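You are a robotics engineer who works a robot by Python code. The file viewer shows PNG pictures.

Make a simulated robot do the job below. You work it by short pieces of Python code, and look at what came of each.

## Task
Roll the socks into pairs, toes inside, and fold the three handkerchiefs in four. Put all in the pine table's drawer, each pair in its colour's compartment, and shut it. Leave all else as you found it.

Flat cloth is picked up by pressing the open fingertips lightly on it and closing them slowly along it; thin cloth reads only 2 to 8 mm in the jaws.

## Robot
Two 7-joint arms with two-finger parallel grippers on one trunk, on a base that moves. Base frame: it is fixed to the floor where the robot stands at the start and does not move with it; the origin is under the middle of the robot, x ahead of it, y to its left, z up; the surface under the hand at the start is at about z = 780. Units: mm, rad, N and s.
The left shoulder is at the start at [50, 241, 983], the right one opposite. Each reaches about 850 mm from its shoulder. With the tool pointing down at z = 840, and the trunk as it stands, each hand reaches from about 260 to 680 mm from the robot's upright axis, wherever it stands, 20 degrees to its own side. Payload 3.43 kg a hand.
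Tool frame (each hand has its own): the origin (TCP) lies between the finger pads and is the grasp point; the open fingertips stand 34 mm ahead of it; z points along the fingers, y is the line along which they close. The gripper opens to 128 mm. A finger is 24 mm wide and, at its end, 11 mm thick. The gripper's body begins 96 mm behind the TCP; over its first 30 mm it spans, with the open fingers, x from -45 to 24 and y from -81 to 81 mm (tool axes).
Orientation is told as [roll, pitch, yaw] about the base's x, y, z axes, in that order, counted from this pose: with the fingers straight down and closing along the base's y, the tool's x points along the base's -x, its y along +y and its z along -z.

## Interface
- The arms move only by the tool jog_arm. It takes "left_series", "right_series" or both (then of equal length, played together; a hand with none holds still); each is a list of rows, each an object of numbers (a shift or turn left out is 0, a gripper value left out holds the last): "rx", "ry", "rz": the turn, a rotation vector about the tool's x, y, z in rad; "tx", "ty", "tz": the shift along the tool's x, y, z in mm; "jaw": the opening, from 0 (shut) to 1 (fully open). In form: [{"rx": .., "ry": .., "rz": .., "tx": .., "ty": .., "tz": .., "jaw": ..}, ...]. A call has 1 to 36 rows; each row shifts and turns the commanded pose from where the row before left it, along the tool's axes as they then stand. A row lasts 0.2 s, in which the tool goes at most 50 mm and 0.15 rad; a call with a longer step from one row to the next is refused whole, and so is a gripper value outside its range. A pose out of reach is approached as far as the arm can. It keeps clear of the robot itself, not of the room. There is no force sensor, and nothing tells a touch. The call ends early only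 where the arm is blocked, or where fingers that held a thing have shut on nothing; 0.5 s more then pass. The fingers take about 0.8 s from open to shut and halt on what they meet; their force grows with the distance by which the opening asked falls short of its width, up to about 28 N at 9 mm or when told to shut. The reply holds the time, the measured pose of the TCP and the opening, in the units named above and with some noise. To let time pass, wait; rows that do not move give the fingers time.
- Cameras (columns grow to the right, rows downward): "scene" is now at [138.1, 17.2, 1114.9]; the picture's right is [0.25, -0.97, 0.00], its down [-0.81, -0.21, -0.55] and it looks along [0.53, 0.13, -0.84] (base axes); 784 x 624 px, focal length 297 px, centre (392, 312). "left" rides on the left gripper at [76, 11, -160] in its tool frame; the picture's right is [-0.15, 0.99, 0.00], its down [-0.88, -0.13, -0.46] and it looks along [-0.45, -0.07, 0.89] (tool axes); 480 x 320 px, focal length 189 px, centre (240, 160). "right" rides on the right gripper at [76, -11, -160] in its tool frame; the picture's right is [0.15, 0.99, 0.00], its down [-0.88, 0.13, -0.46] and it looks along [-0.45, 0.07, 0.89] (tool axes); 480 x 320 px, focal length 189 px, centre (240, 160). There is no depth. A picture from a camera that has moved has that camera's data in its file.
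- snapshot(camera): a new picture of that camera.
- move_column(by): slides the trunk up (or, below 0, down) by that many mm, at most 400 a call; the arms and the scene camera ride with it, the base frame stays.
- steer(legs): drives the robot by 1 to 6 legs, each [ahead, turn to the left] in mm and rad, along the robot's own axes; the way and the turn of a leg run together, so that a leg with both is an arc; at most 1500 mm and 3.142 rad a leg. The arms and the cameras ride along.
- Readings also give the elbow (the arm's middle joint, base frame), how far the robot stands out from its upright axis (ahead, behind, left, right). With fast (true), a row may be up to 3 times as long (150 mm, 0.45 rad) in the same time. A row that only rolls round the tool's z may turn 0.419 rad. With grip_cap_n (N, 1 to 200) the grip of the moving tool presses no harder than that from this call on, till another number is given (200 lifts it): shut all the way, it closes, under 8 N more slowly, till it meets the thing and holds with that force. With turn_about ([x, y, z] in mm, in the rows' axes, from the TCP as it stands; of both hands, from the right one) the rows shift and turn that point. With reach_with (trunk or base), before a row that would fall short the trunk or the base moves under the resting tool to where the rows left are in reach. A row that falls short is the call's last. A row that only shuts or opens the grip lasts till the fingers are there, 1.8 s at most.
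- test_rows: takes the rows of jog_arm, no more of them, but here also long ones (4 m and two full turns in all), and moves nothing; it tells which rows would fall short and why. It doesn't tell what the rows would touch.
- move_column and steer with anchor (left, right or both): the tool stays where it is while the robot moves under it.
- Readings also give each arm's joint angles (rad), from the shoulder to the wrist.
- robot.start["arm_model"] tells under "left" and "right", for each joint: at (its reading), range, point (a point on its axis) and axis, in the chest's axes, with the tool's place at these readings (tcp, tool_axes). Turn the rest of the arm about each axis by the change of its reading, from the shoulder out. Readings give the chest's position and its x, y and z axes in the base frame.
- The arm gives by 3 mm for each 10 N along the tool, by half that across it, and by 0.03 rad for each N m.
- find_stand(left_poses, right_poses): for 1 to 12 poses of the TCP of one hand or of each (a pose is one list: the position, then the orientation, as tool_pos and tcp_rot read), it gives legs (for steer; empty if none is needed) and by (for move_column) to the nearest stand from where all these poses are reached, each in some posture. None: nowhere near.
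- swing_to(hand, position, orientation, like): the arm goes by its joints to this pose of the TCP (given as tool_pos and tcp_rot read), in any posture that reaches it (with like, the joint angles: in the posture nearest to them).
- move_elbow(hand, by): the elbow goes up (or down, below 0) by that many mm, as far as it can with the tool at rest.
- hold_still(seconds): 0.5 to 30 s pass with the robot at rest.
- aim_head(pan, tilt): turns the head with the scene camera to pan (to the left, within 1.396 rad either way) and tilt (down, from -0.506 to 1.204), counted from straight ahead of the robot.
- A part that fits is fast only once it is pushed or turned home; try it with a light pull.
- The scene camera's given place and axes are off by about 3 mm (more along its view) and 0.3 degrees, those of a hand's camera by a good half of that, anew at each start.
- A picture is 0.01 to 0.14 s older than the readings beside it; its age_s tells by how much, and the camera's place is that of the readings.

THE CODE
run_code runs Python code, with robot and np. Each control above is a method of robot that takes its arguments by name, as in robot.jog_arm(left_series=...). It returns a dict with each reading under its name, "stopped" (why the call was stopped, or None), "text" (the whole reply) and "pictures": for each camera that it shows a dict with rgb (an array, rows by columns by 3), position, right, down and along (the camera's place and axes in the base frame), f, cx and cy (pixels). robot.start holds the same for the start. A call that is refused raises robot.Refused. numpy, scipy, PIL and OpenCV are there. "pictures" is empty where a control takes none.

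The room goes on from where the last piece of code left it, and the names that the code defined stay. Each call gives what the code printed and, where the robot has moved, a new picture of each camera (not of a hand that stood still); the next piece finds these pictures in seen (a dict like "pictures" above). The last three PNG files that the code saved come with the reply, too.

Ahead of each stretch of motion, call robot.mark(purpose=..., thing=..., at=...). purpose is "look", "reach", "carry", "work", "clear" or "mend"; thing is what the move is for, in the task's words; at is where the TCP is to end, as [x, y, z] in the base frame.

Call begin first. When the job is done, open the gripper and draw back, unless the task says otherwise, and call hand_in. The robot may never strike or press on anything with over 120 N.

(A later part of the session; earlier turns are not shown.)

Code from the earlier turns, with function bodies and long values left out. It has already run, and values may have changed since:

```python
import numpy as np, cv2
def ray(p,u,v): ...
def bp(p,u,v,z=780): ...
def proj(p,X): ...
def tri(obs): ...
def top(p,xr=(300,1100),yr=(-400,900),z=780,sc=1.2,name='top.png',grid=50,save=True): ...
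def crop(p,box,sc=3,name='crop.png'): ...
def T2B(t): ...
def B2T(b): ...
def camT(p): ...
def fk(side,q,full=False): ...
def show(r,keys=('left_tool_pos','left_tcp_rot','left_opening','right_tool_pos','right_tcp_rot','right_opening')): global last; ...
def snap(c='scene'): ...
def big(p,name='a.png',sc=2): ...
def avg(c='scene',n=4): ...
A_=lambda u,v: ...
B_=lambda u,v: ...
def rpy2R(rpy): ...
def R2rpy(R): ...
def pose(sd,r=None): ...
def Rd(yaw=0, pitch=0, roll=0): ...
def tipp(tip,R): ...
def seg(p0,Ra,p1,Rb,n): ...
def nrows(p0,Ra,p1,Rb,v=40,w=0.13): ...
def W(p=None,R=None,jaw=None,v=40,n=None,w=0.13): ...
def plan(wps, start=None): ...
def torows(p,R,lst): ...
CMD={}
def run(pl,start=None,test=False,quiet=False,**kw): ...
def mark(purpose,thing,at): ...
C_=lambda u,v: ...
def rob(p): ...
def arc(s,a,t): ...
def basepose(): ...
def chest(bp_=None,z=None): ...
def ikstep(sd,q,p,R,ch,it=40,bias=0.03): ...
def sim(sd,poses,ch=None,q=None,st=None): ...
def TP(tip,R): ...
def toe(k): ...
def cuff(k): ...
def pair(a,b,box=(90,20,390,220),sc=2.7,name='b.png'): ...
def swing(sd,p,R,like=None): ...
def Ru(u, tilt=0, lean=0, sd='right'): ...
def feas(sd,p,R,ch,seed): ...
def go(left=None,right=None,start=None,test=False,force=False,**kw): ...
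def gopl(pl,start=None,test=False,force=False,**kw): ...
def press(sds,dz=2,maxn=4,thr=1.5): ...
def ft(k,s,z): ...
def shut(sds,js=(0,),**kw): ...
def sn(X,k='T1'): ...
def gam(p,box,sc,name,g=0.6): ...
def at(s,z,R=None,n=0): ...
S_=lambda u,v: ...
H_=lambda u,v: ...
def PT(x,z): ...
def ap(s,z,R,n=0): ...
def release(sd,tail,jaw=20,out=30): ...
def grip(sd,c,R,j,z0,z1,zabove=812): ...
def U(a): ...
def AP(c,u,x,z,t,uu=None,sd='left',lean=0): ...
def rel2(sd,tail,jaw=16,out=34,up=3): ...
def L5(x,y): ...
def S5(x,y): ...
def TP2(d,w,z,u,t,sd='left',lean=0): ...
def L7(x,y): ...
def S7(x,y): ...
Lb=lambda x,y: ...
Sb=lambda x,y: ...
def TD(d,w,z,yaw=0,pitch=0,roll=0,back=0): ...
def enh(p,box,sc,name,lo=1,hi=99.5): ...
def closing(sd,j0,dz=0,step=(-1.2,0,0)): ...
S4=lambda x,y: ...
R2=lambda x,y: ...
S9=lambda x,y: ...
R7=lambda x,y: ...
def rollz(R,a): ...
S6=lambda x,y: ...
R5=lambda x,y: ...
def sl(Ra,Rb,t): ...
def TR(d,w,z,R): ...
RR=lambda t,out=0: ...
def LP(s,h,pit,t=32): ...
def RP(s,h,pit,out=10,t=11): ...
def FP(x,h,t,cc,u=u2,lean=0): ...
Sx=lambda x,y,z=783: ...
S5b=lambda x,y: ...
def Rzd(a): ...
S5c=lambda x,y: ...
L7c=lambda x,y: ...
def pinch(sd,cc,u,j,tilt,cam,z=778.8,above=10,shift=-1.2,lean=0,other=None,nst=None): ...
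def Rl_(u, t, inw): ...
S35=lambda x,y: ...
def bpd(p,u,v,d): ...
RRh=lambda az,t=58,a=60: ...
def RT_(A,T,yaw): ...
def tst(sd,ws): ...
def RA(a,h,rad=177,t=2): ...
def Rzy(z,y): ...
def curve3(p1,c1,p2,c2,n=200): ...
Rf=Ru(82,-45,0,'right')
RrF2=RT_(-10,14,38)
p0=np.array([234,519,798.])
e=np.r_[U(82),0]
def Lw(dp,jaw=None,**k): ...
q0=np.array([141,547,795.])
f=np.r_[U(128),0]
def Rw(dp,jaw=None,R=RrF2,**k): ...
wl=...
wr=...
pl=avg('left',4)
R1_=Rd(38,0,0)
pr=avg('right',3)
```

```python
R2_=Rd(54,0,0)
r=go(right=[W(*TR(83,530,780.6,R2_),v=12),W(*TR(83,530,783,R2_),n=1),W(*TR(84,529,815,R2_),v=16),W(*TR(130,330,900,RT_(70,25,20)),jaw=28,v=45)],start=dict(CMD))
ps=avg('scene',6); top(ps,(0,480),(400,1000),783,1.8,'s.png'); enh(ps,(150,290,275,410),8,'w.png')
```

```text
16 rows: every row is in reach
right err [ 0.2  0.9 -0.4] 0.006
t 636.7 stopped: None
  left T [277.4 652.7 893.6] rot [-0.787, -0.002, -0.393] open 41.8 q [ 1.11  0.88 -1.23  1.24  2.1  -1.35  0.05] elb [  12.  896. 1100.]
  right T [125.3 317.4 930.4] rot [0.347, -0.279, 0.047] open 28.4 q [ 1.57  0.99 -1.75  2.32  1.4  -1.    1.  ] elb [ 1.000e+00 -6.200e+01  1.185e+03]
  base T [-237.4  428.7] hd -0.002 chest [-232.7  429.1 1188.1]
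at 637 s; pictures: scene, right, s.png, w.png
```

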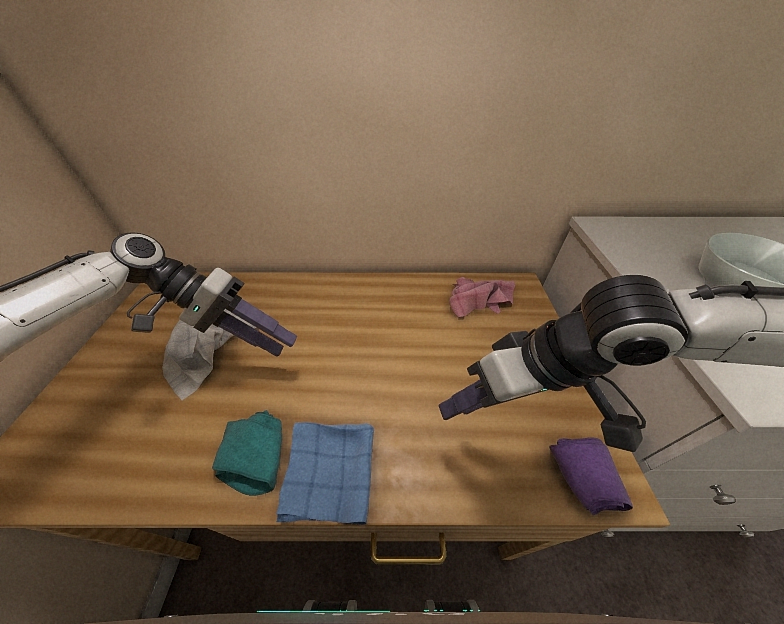

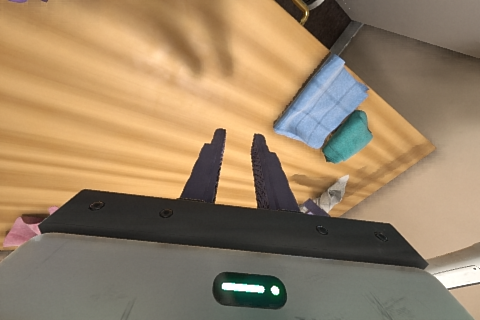

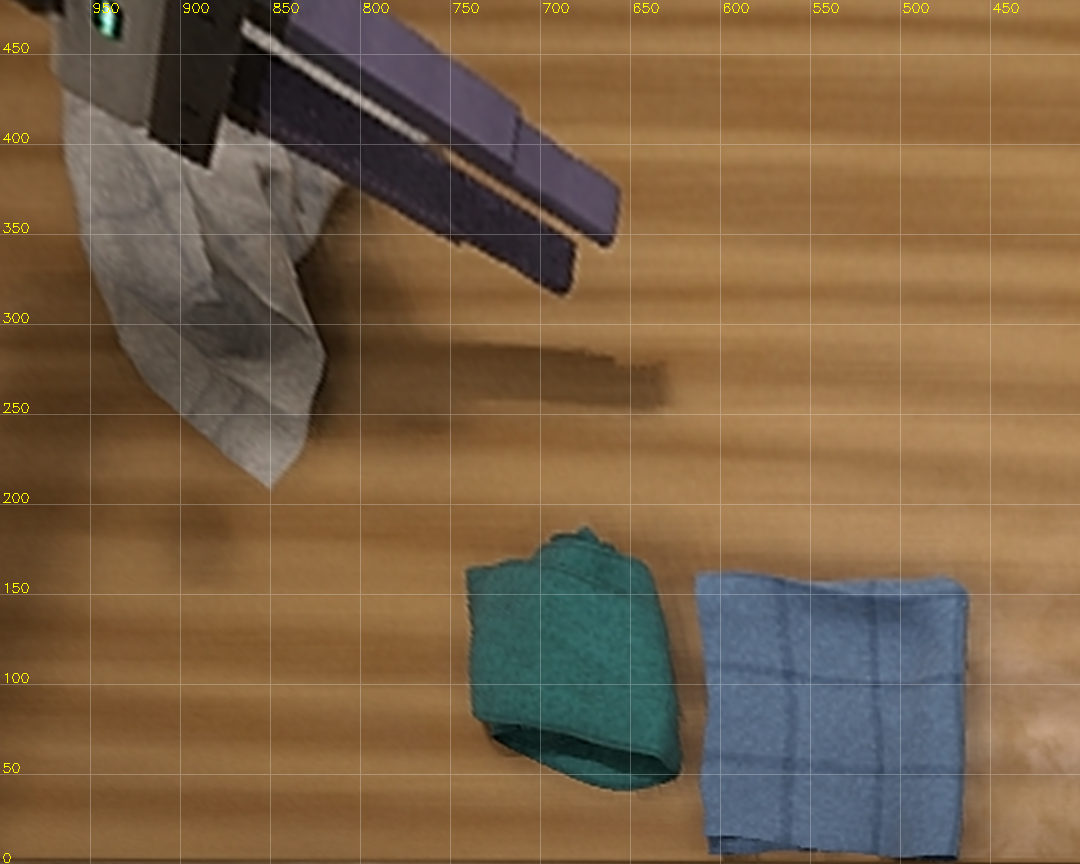

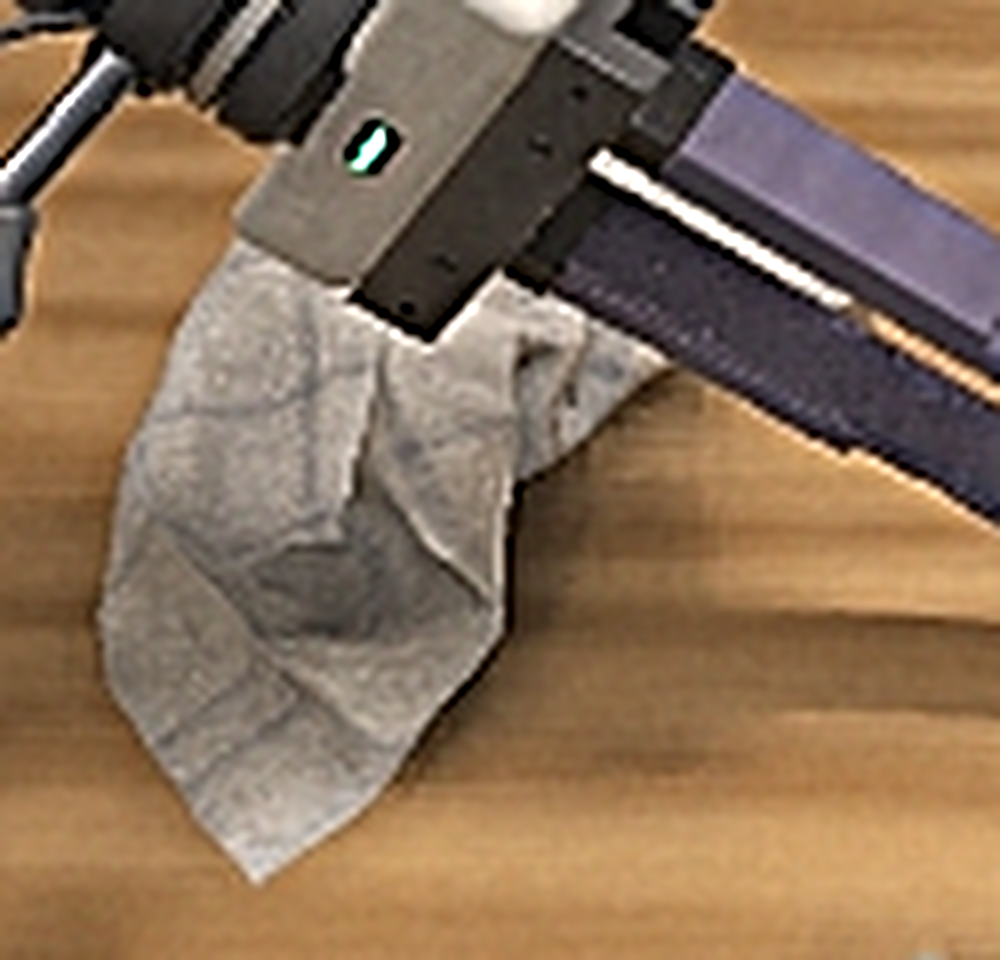

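```python
Rl=Ru(6,2,0,'right')
mark('reach','white handkerchief',(223,851,815))
r=go(left=[W(*TR(232,790,868,sl(CMD['left'][1],Rl,0.65)),jaw=34,v=35),W(*TR(218,850,822,Rl),v=25)],start=dict(CMD))
pl=avg('left',5); big(pl,'l.png',2); top(pl,(170,400),(740,970),783,4,'t.png',grid=20)
```

```text
13 rows: every row is in reach
left err [-1.2  0.8  2.5] 0.003
t 639.7 stopped: None
  left T [215.6 850.7 858.5] rot [0.037, 0.0, -1.724] open 33.8 q [ 1.18  1.24 -1.37  1.67  1.41 -1.38 -1.03] elb [ -69.  956. 1145.]
  right T [125.2 316.9 930.2] rot [0.346, -0.279, 0.047] open 28.4 q [ 1.57  0.99 -1.75  2.32  1.4  -1.    1.  ] elb [ 1.000e+00 -6.100e+01  1.185e+03]
  base T [-237.3  428.6] hd -0.002 chest [-233.1  428.6 1187.8]
at 640 s; pictures: scene, left, l.png, t.png
```

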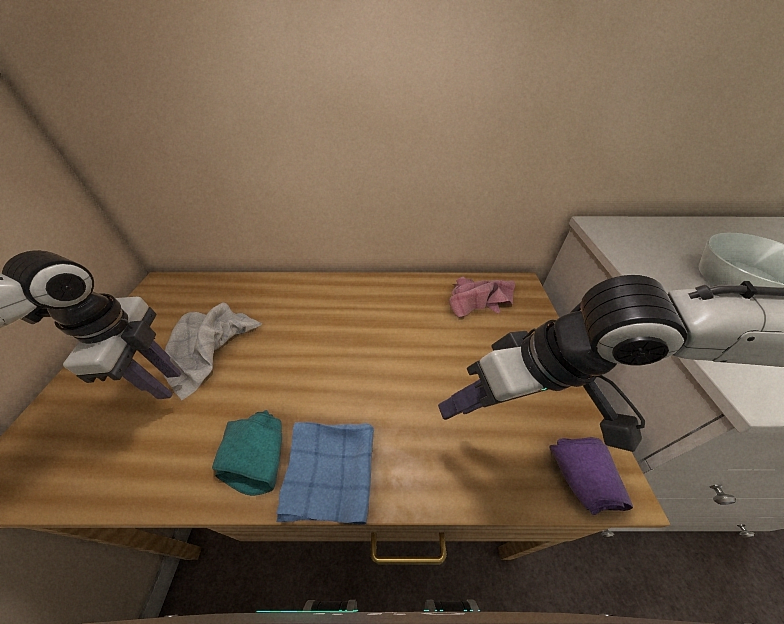

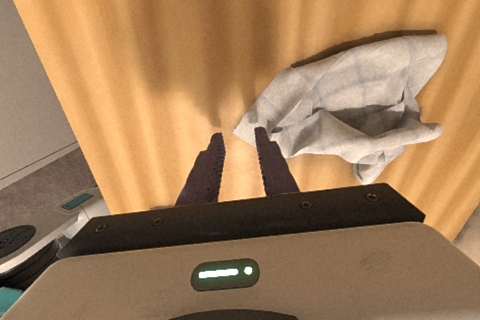

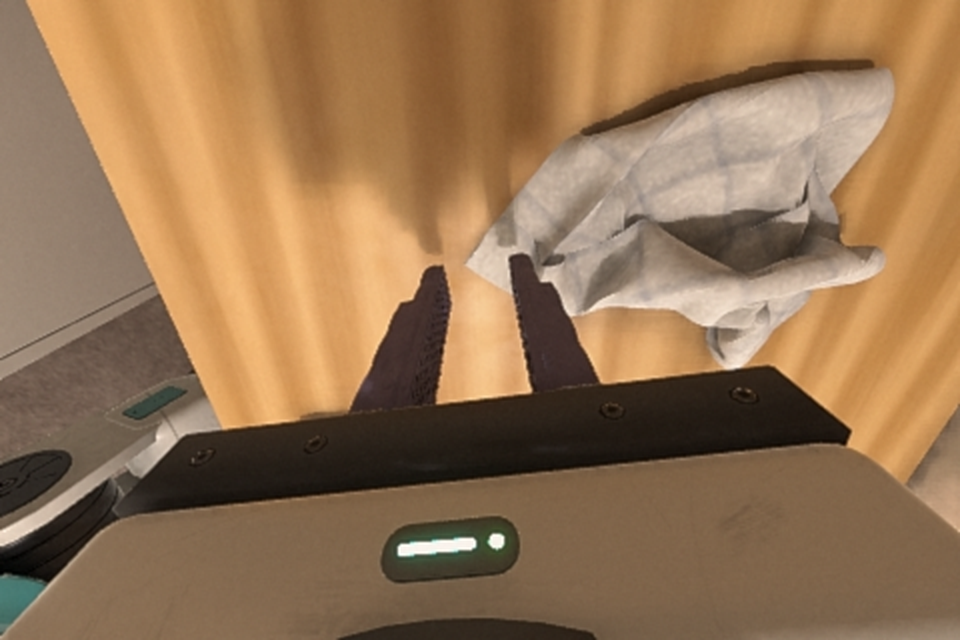

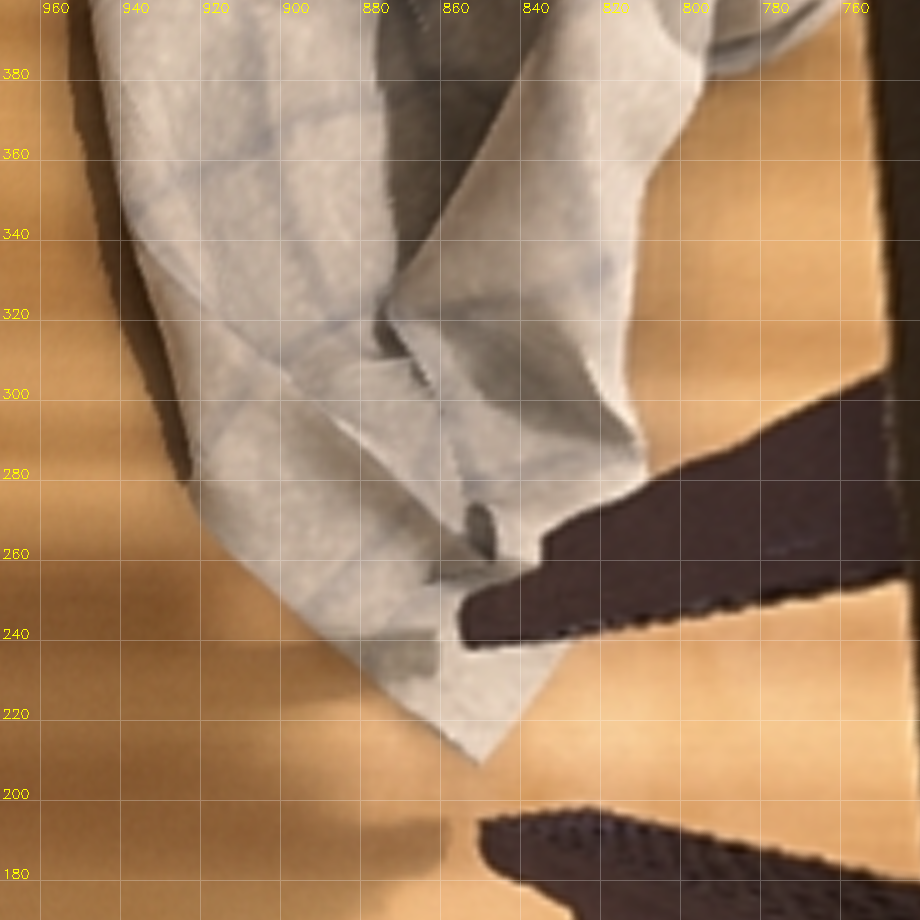

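```python
r=pinch('left',(224,851.2),8,34,2,'right',z=776.3,shift=1.2)
pl=avg('left',3); gam(pl,(170,60,330,220),5,'l.png')
```

```text
12 rows: every row is in reach
left err [-1.   0.4  5.7] 0.005
t 642.3 stopped: None
  left T [231.3 852.7 815.8] rot [0.037, -0.002, -1.684] open 0.0 q [ 1.11  1.16 -1.39  1.54  1.38 -1.29 -1.03] elb [ -52.  945. 1128.]
  right T [125.  316.7 930.3] rot [0.346, -0.279, 0.047] open 28.4 q [ 1.57  0.99 -1.75  2.32  1.4  -1.    1.  ] elb [   2.  -61. 1185.]
  base T [-237.3  428.6] hd -0.002 chest [-233.5  428.2 1187.8]
at 642 s; pictures: scene, left, l.png
```

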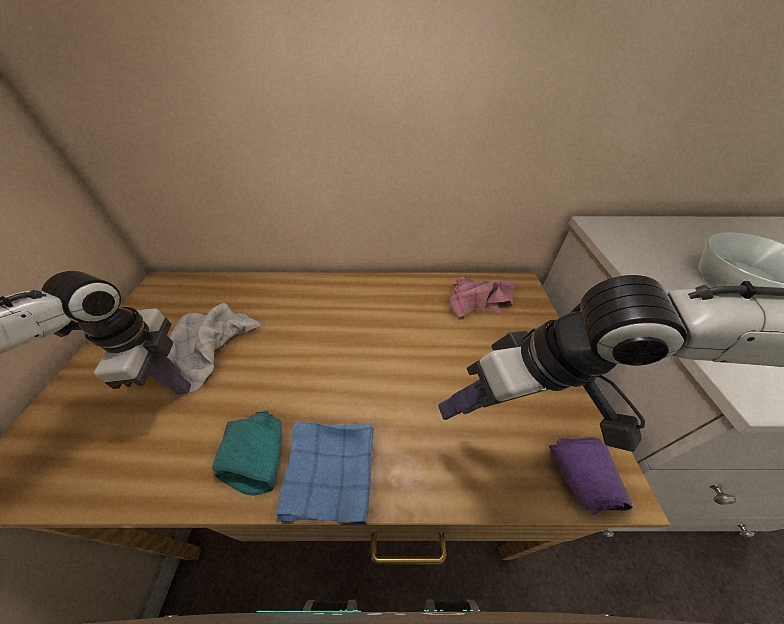

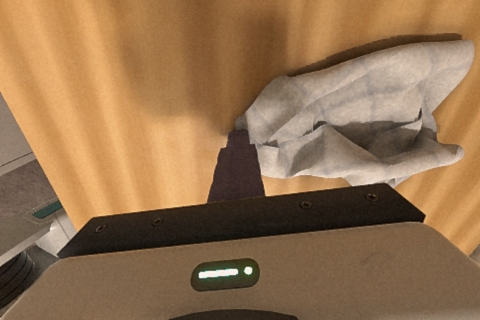

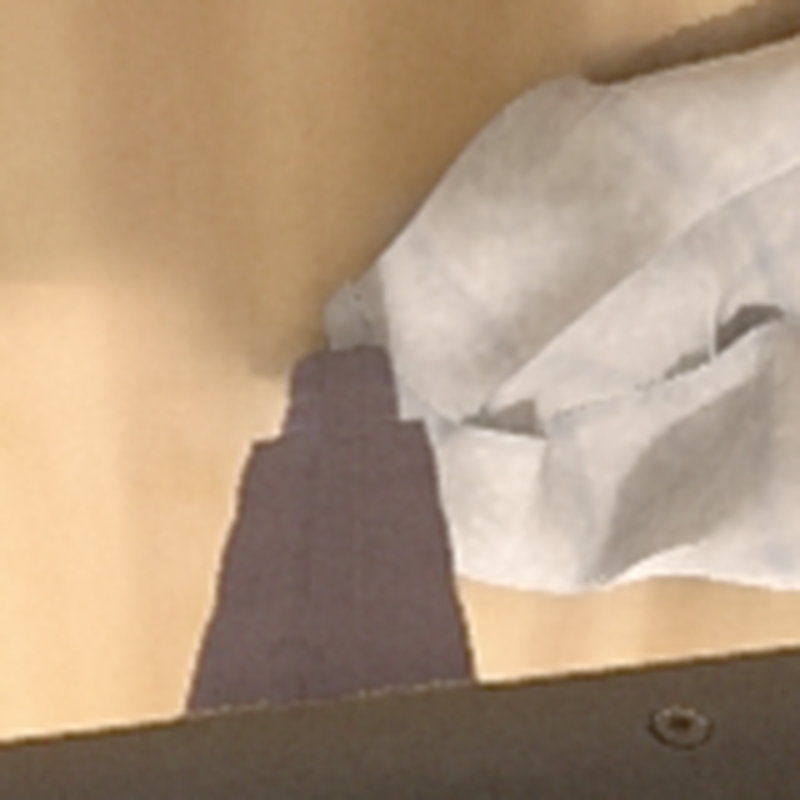

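```python
p,R=CMD['left']
r=go(left=[W(p+[0,0,26],R,v=14)],start=dict(CMD))
pl=avg('left',4); ps=avg('scene',3); gam(pl,(170,60,330,220),5,'l.png'); enh(ps,(140,330,240,420),8,'s.png')
```

```text
2 rows: every row is in reach
left err [-0.8  0.4  2.4] 0.004
t 643.1 stopped: None
  left T [231.5 852.8 838.5] rot [0.038, -0.002, -1.686] open 0.0 q [ 1.14  1.18 -1.36  1.58  1.39 -1.35 -1.03] elb [ -56.  948. 1135.]
  right T [125.3 316.9 930.3] rot [0.346, -0.279, 0.047] open 28.4 q [ 1.57  0.99 -1.75  2.32  1.4  -1.    1.  ] elb [   2.  -61. 1185.]
  base T [-237.3  428.6] hd -0.002 chest [-233.   428.6 1187.8]
at 643 s; pictures: scene, left, l.png, s.png
```

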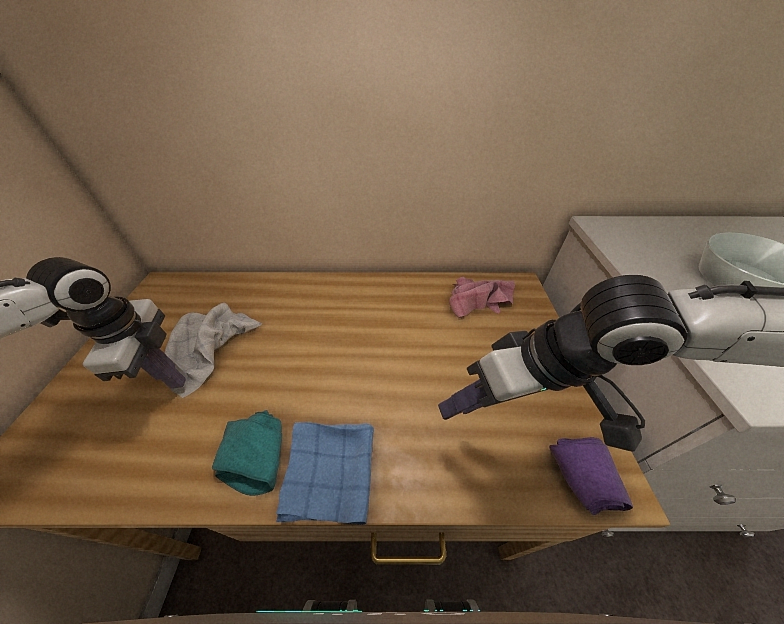

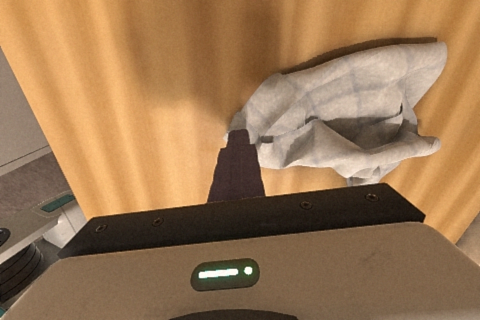

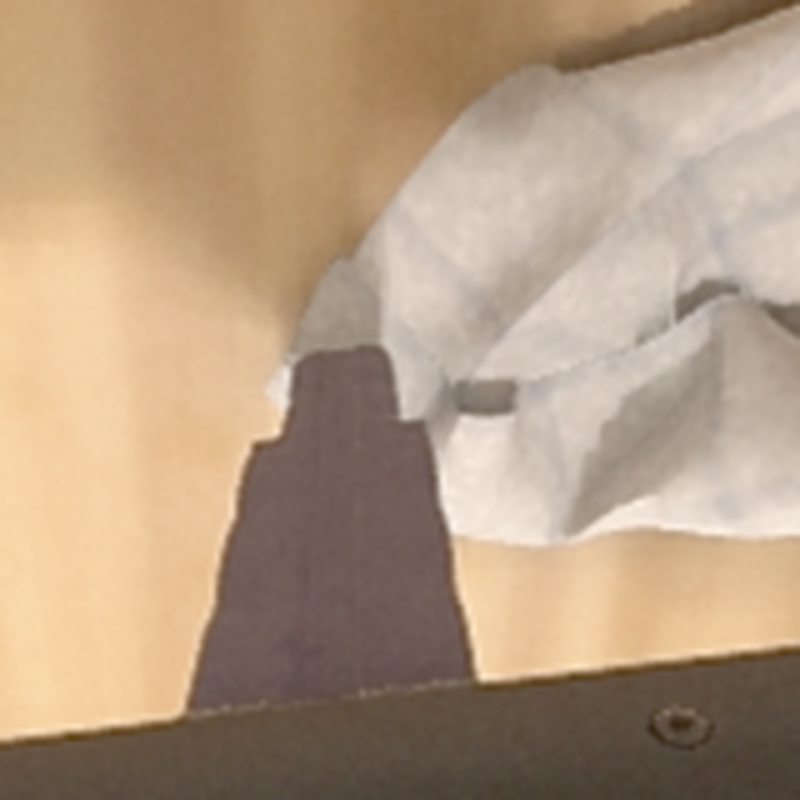

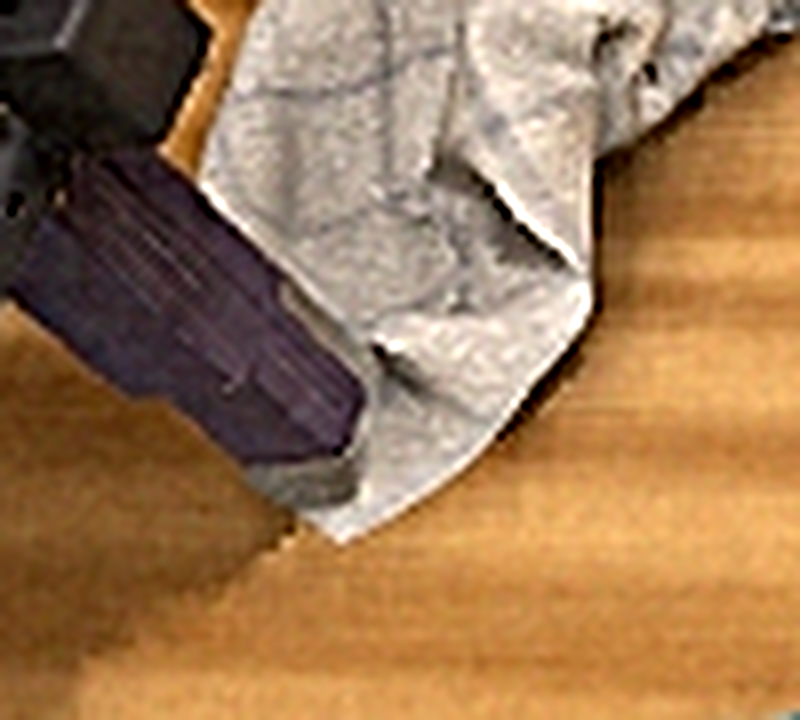

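```python
c1=bp(pl,170+265/5-.5,60+397/5-.5,782); c2=bp(ps,140+340/8-.5,330+543/8-.5,782); print(c1,c2)
c=(c1[:2]*0.7+c2[:2]*0.3)
cc=c+U(8)*(22-3)-np.array([-1.0,0.5])
mark('mend','white handkerchief',(*cc,815))
R=Ru(8,2.5,0,'right')
r=go(left=[W(*TR(cc[0],cc[1],800,R),jaw=44,n=4)],start=dict(CMD))
r=pinch('left',cc,8,44,2.5,'right',z=776.6,shift=-1.0,above=6)
pl=avg('left',3); gam(pl,(170,60,330,220),5,'l.png')
```

```text
[213.58067263 849.4251521  782.        ] [215.05704022 852.83154726 782.        ]
4 rows: every row is in reach
left err [-0.7  0.5  3.4] 0.006
t 643.9 stopped: None
  left T [231.7 852.9 837.4] rot [0.038, -0.002, -1.686] open 43.9 q [ 1.14  1.18 -1.36  1.58  1.39 -1.34 -1.03] elb [ -56.  948. 1134.]
  right T [125.3 317.  930.2] rot [0.346, -0.279, 0.047] open 28.4 q [ 1.57  0.99 -1.75  2.32  1.4  -1.    1.  ] elb [   2.  -61. 1185.]
  base T [-237.3  428.6] hd -0.002 chest [-233.   428.6 1187.8]
12 rows: every row is in reach
left err [ 1.4 -0.1  5.1] 0.009
t 646.7 stopped: None
  left T [224.9 851.  815.5] rot [0.052, -0.002, -1.686] open 3.1 q [ 1.11  1.19 -1.41  1.59  1.36 -1.26 -1.  ] elb [ -59.  949. 1132.]
  right T [125.1 316.9 930.4] rot [0.346, -0.279, 0.047] open 28.4 q [ 1.57  0.99 -1.75  2.32  1.39 -1.    1.  ] elb [   2.  -61. 1185.]
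  base T [-237.3  428.6] hd -0.002 chest [-233.3  428.5 1188.6]
at 647 s; pictures: scene, left, l.png
```

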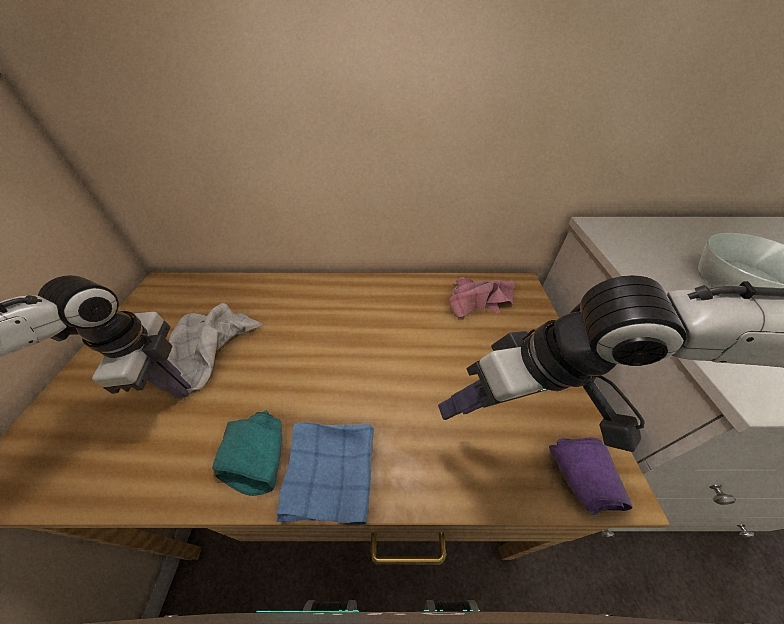

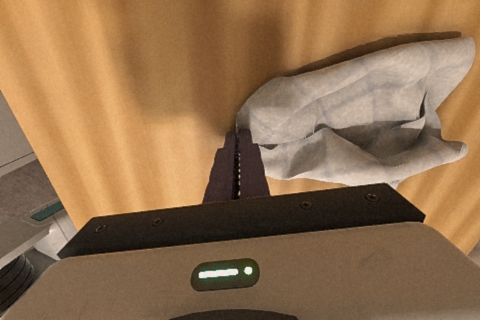

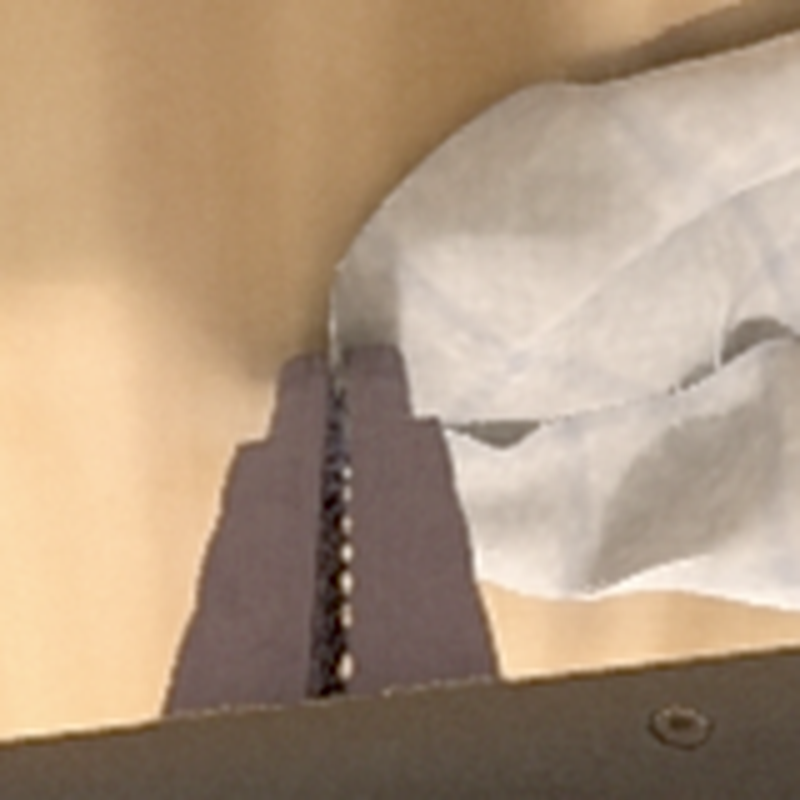

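```python
RLh=RT_(-75,38,-84)
wl=[W(*TR(232,850,815,CMD['left'][1]),v=16),W(*TR(268,835,900,RT_(-70,8,-84)),v=30),W(*TR(295,770,1040,RT_(-75,22,-84)),v=40),W(*TR(290,640,1150,RT_(-75,34,-84)),v=40),W(*TR(280,540,1165,RLh),v=25)]
mark('carry','white handkerchief',(275,560,1192))
r=go(left=wl,start=dict(CMD))
ps=avg('scene',4); pl=avg('left',3); pr=avg('right',3); enh(ps,(230,130,450,430),3.4,'s.png')
```

```text
20 rows: every row is in reach
left err [-0.3  0.8  2.8] 0.005
t 651.2 stopped: None
  left T [ 274.3  561.  1194.6] rot [0.119, -0.654, -1.758] open 3.1 q [ 1.67  0.78 -1.07  1.56  1.94 -1.53 -0.56] elb [  51.  873. 1218.]
  right T [125.4 317.2 930.5] rot [0.346, -0.279, 0.047] open 28.4 q [ 1.58  0.99 -1.74  2.32  1.4  -1.01  1.  ] elb [ 1.000e+00 -6.100e+01  1.184e+03]
  base T [-237.4  428.7] hd -0.002 chest [-233.   428.9 1185.8]
at 652 s; pictures: scene, left, s.png
```

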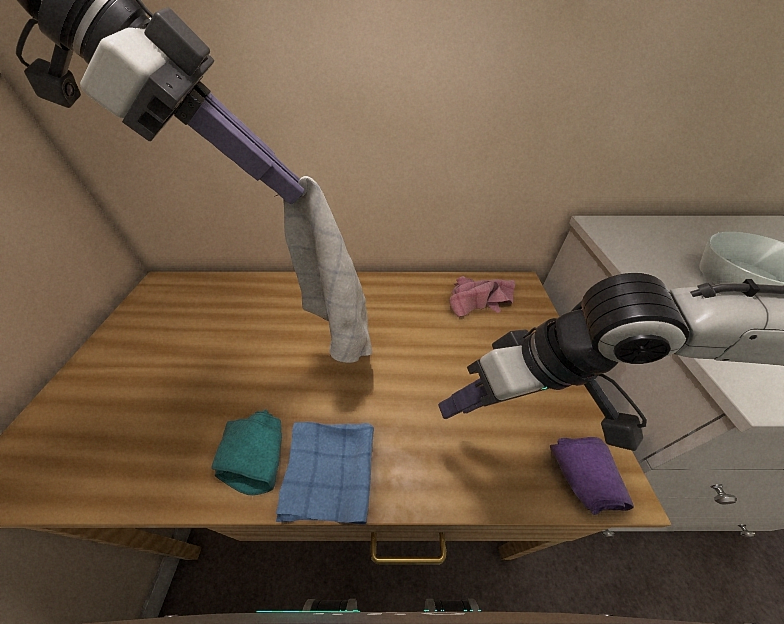

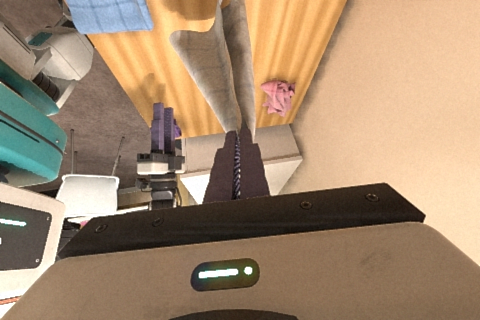

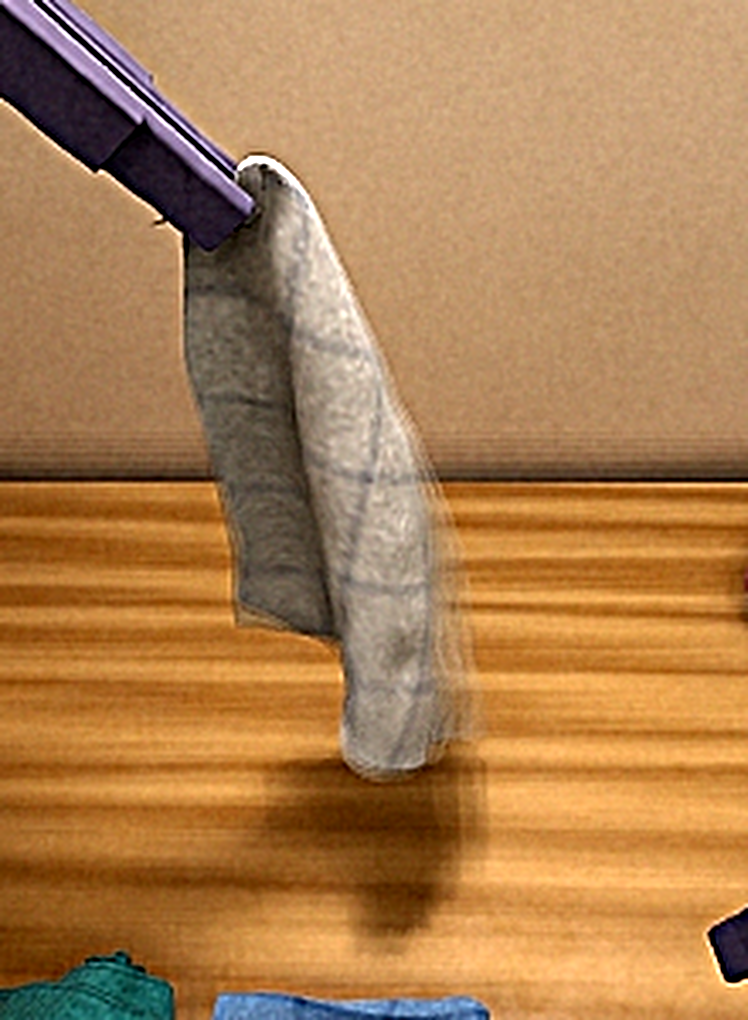

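```python
import time
time.sleep(1.5)
ps=avg('scene',4); pl=avg('left',3); pr=avg('right',3); enh(ps,(250,160,410,390),4.5,'s.png'); gam(pl,(150,0,290,150),6,'l.png'); big(pr,'r.png',2)
```

```text
at 655 s; pictures: s.png, l.png, r.png
```

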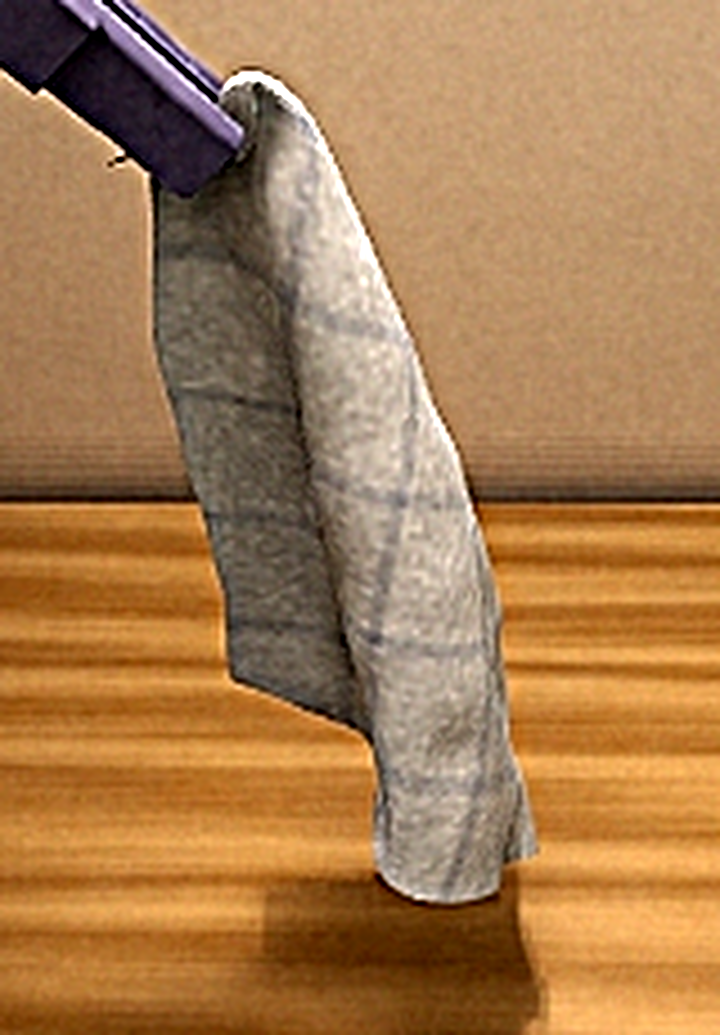

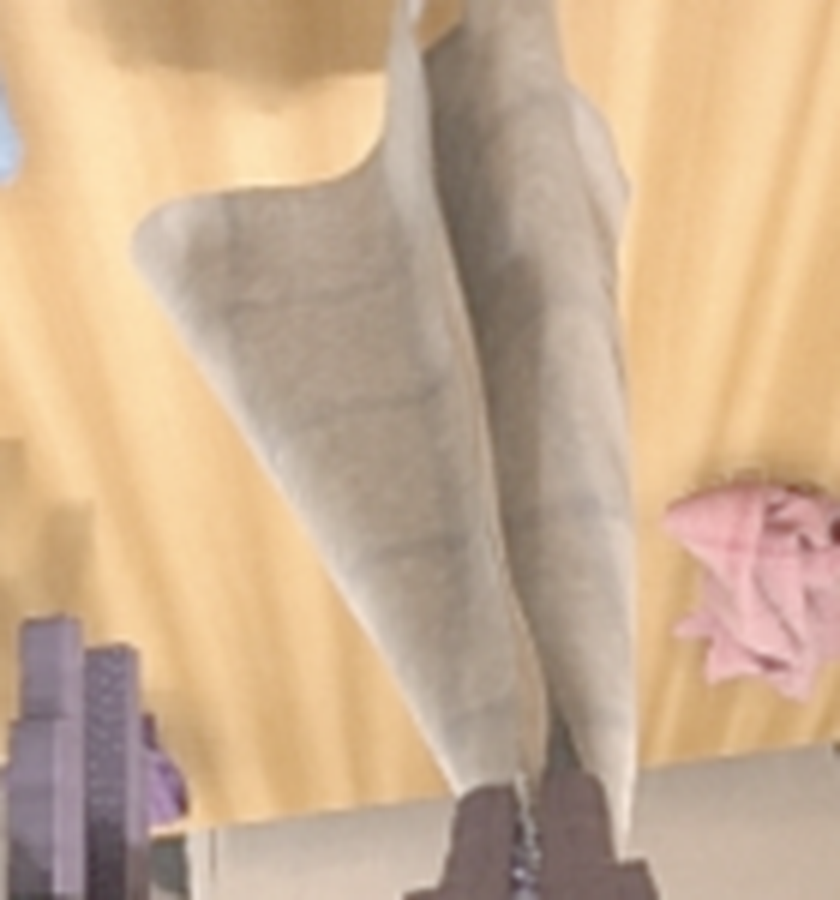

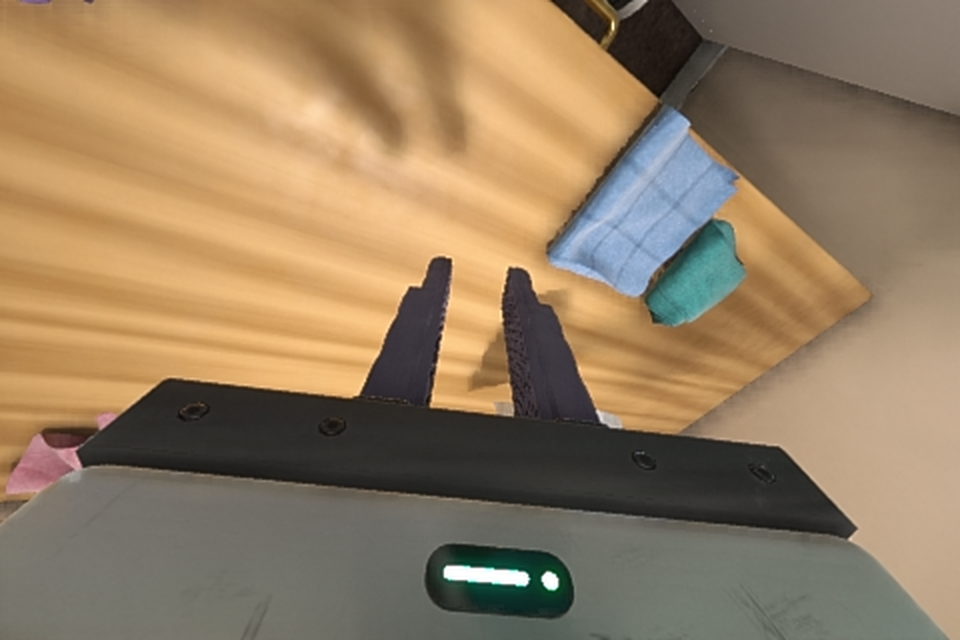

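```python
RRa=RT_(88,62,88)
mark('reach','white handkerchief',(300,470,905))
r=go(right=[W(*TR(215,340,905,sl(CMD['right'][1],RRa,0.5)),v=35),W(*TR(300,370,905,RRa),v=35)],start=dict(CMD))
pr=avg('right',4); ps=avg('scene',3); big(pr,'r.png',2.2)
```

```text
10 rows: every row is in reach
right err [0.6 1.8 0. ] 0.012
t 657.8 stopped: None
  left T [ 274.4  560.8 1194.5] rot [0.119, -0.654, -1.759] open 3.1 q [ 1.66  0.78 -1.08  1.56  1.93 -1.53 -0.56] elb [  50.  873. 1220.]
  right T [299.5 341.8 921. ] rot [-0.012, -1.087, 1.3] open 28.4 q [ 1.11  0.74 -1.33  1.32  2.36 -0.98 -1.44] elb [  34.   -8. 1085.]
  base T [-237.3  428.6] hd -0.002 chest [-233.   428.6 1189.2]
at 658 s; pictures: scene, right, r.png
```

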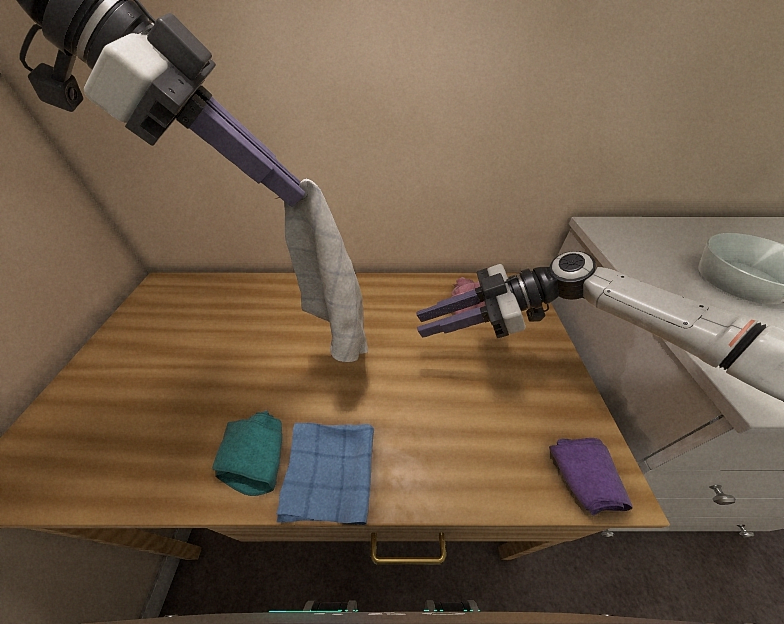

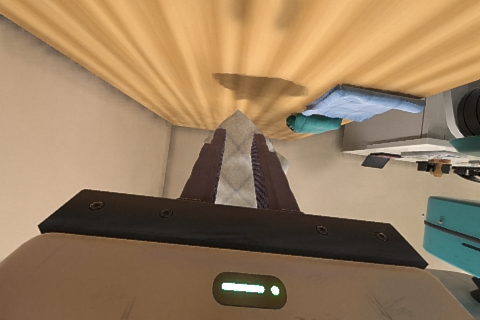

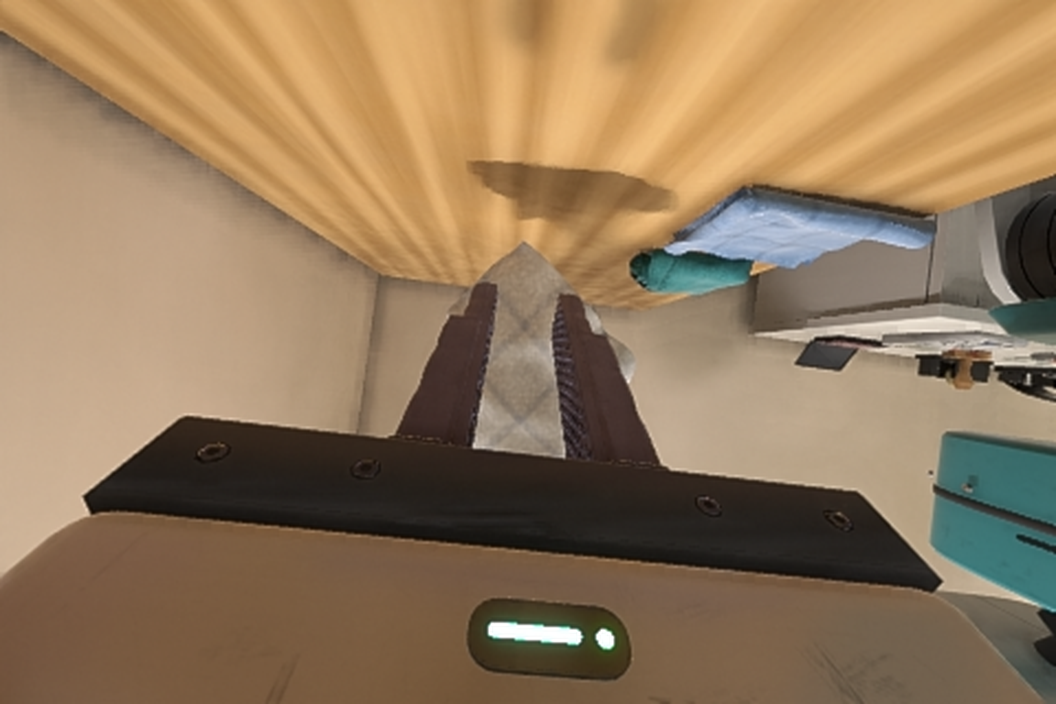

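```python
print(bpd(ps,301,311,285), bpd(ps,301,311,270),bpd(ps,301,311,300))
for rho in (90,110,130):
  for T in (38,50):
    for tw in (540,620):
        ws=[W(*TR(285,(540+tw)/2,1165,RT_(-75+rho/2,(38+T)/2,-84+rho/2))),W(*TR(290,tw,1165,RT_(-75+rho,T,-84+rho)))]
        n,t=tst('left',ws); print(rho,T,tw,n,t[:150])
```

```text
[285.         587.1059268  961.17372401] [270.         580.60993896 976.46790573] [300.         593.60191463 945.87954229]
90 38 540 14 every row is in reach
90 38 620 14 every row is in reach
90 50 540 14 every row is in reach
90 50 620 14 every row is in reach
110 38 540 16 every row is in reach
110 38 620 16 every row is in reach
110 50 540 16 every row is in reach
110 50 620 16 every row is in reach
130 38 540 18 every row is in reach
130 38 620 18 every row is in reach
130 50 540 18 every row is in reach
130 50 620 18 every row is in reach
at 658 s; pictures: scene
```

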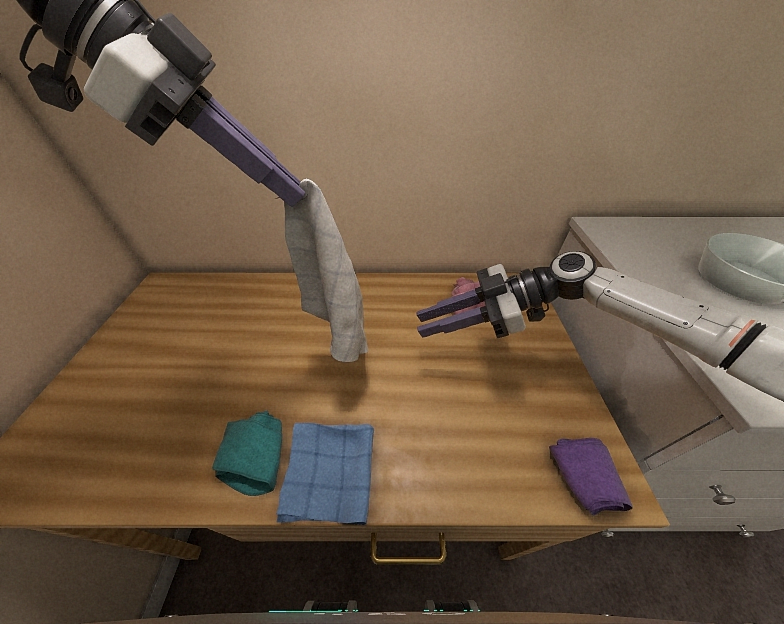

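```python
ps=avg('scene',6); pl=avg('left',5)
cs=[(250+x/4.5-.5,160+y/4.5-.5) for x,y in [(155,255),(158,350),(175,395),(208,515),(228,625),(232,678)]]
cl=[(150+x/6-.5,y/6-.5) for x,y in [(548,760),(545,680),(515,590),(495,480),(478,350),(440,200),(425,60),(420,0)]]
H=curve3(ps,cs,pl,cl)
enh(ps,(270,170,380,370),5,'s.png'); enh(pl,(170,0,270,140),7,'l.png')
```

```text
(283.9, 216.2) [ 283.3  569.4 1142.6] 0.22
(284.6, 237.3) [ 282.3  576.5 1111.2] 0.12
(288.4, 247.3) [ 283.5  575.8 1094. ] 0.04
(295.7, 273.9) [ 284.5  577.  1044.4] 0.12
(300.2, 298.4) [287.2 582.9 989.5] 0.19
(301.1, 310.2) [287.9 585.5 962.8] 3.56
at 658 s; pictures: s.png, l.png
```

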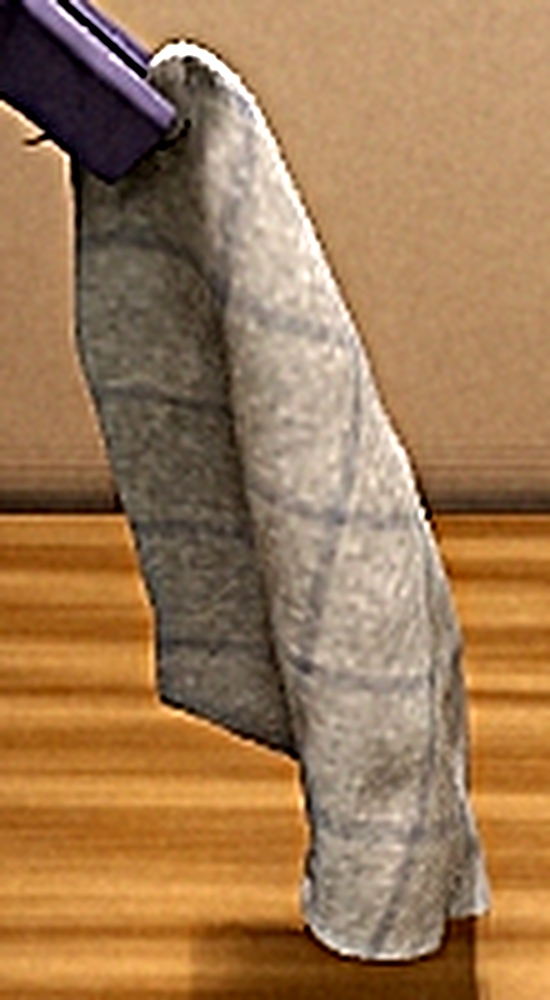

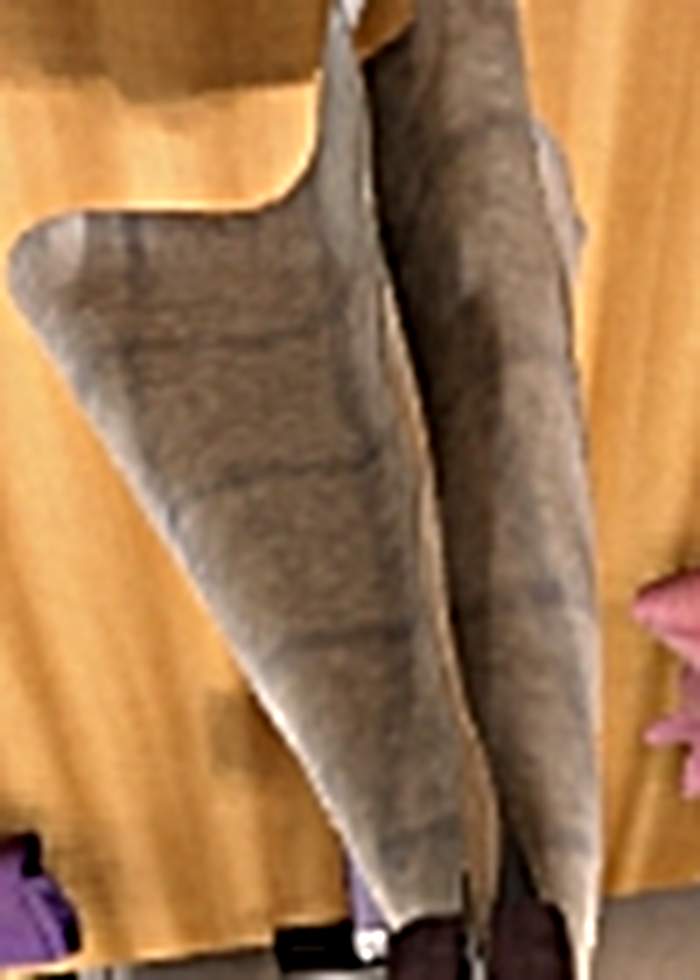

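```python
pr=avg('right',4)
B=tri([(ps,367,352.3),(pr,238.6,109.5)]); print(B)
p,R=pose('left'); tip=p+R[:,2]*34; print(tip, np.linalg.norm(B[0]-tip))
```

```text
(array([298.83475238, 480.33971832, 834.99476266]), [array([-0.7, -4.2]), array([ 4.6, -2.8])])
[ 279.78924044  540.58482965 1167.70650968] 338.6581042470963
at 658 s; pictures: none, as the robot has not moved
```

```python
rho=125
RRb=RT_(38,82,38)
wl=[W(*TR(286,548,1165,RT_(-75+rho*0.5,40,-84+rho*0.5)),w=0.12),W(*TR(292,556,1165,RT_(-75+rho*0.92,42,-84+rho*0.92)),w=0.11),W(*TR(293,557,1165,RT_(-75+rho,42,-84+rho)),n=3)]
wr=[W(*TR(240,400,935,RT_(62,72,62))),W(*TR(185,455,965,RRb)),W(*TR(188,470,968,RRb))]
r=go(left=wl,right=wr,start=dict(CMD))
time.sleep(1.8)
ps=avg('scene',4); pr=avg('right',4); pl=avg('left',3); big(pr,'r.png',2); big(ps,'s.png',1.3)
```

```text
22 rows: every row is in reach
left err [0.4 0.9 2.3] 0.003
right err [ 0.2  0.5 -0.8] 0.008
t 662.7 stopped: None
  left T [ 278.8  540.5 1192.6] rot [0.141, -0.723, 0.403] open 2.9 q [ 2.3   0.14 -1.91  1.5   1.66 -1.81  1.87] elb [  54.  693. 1389.]
  right T [161.6 449.8 971.9] rot [-0.035, -1.435, 0.447] open 28.4 q [ 1.23  0.58 -2.07  2.35  2.49  1.24 -1.36] elb [  65.   30. 1089.]
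  base T [-237.3  428.6] hd -0.002 chest [-233.   428.7 1188.6]
at 664 s; pictures: scene, right, left, r.png, s.png
```

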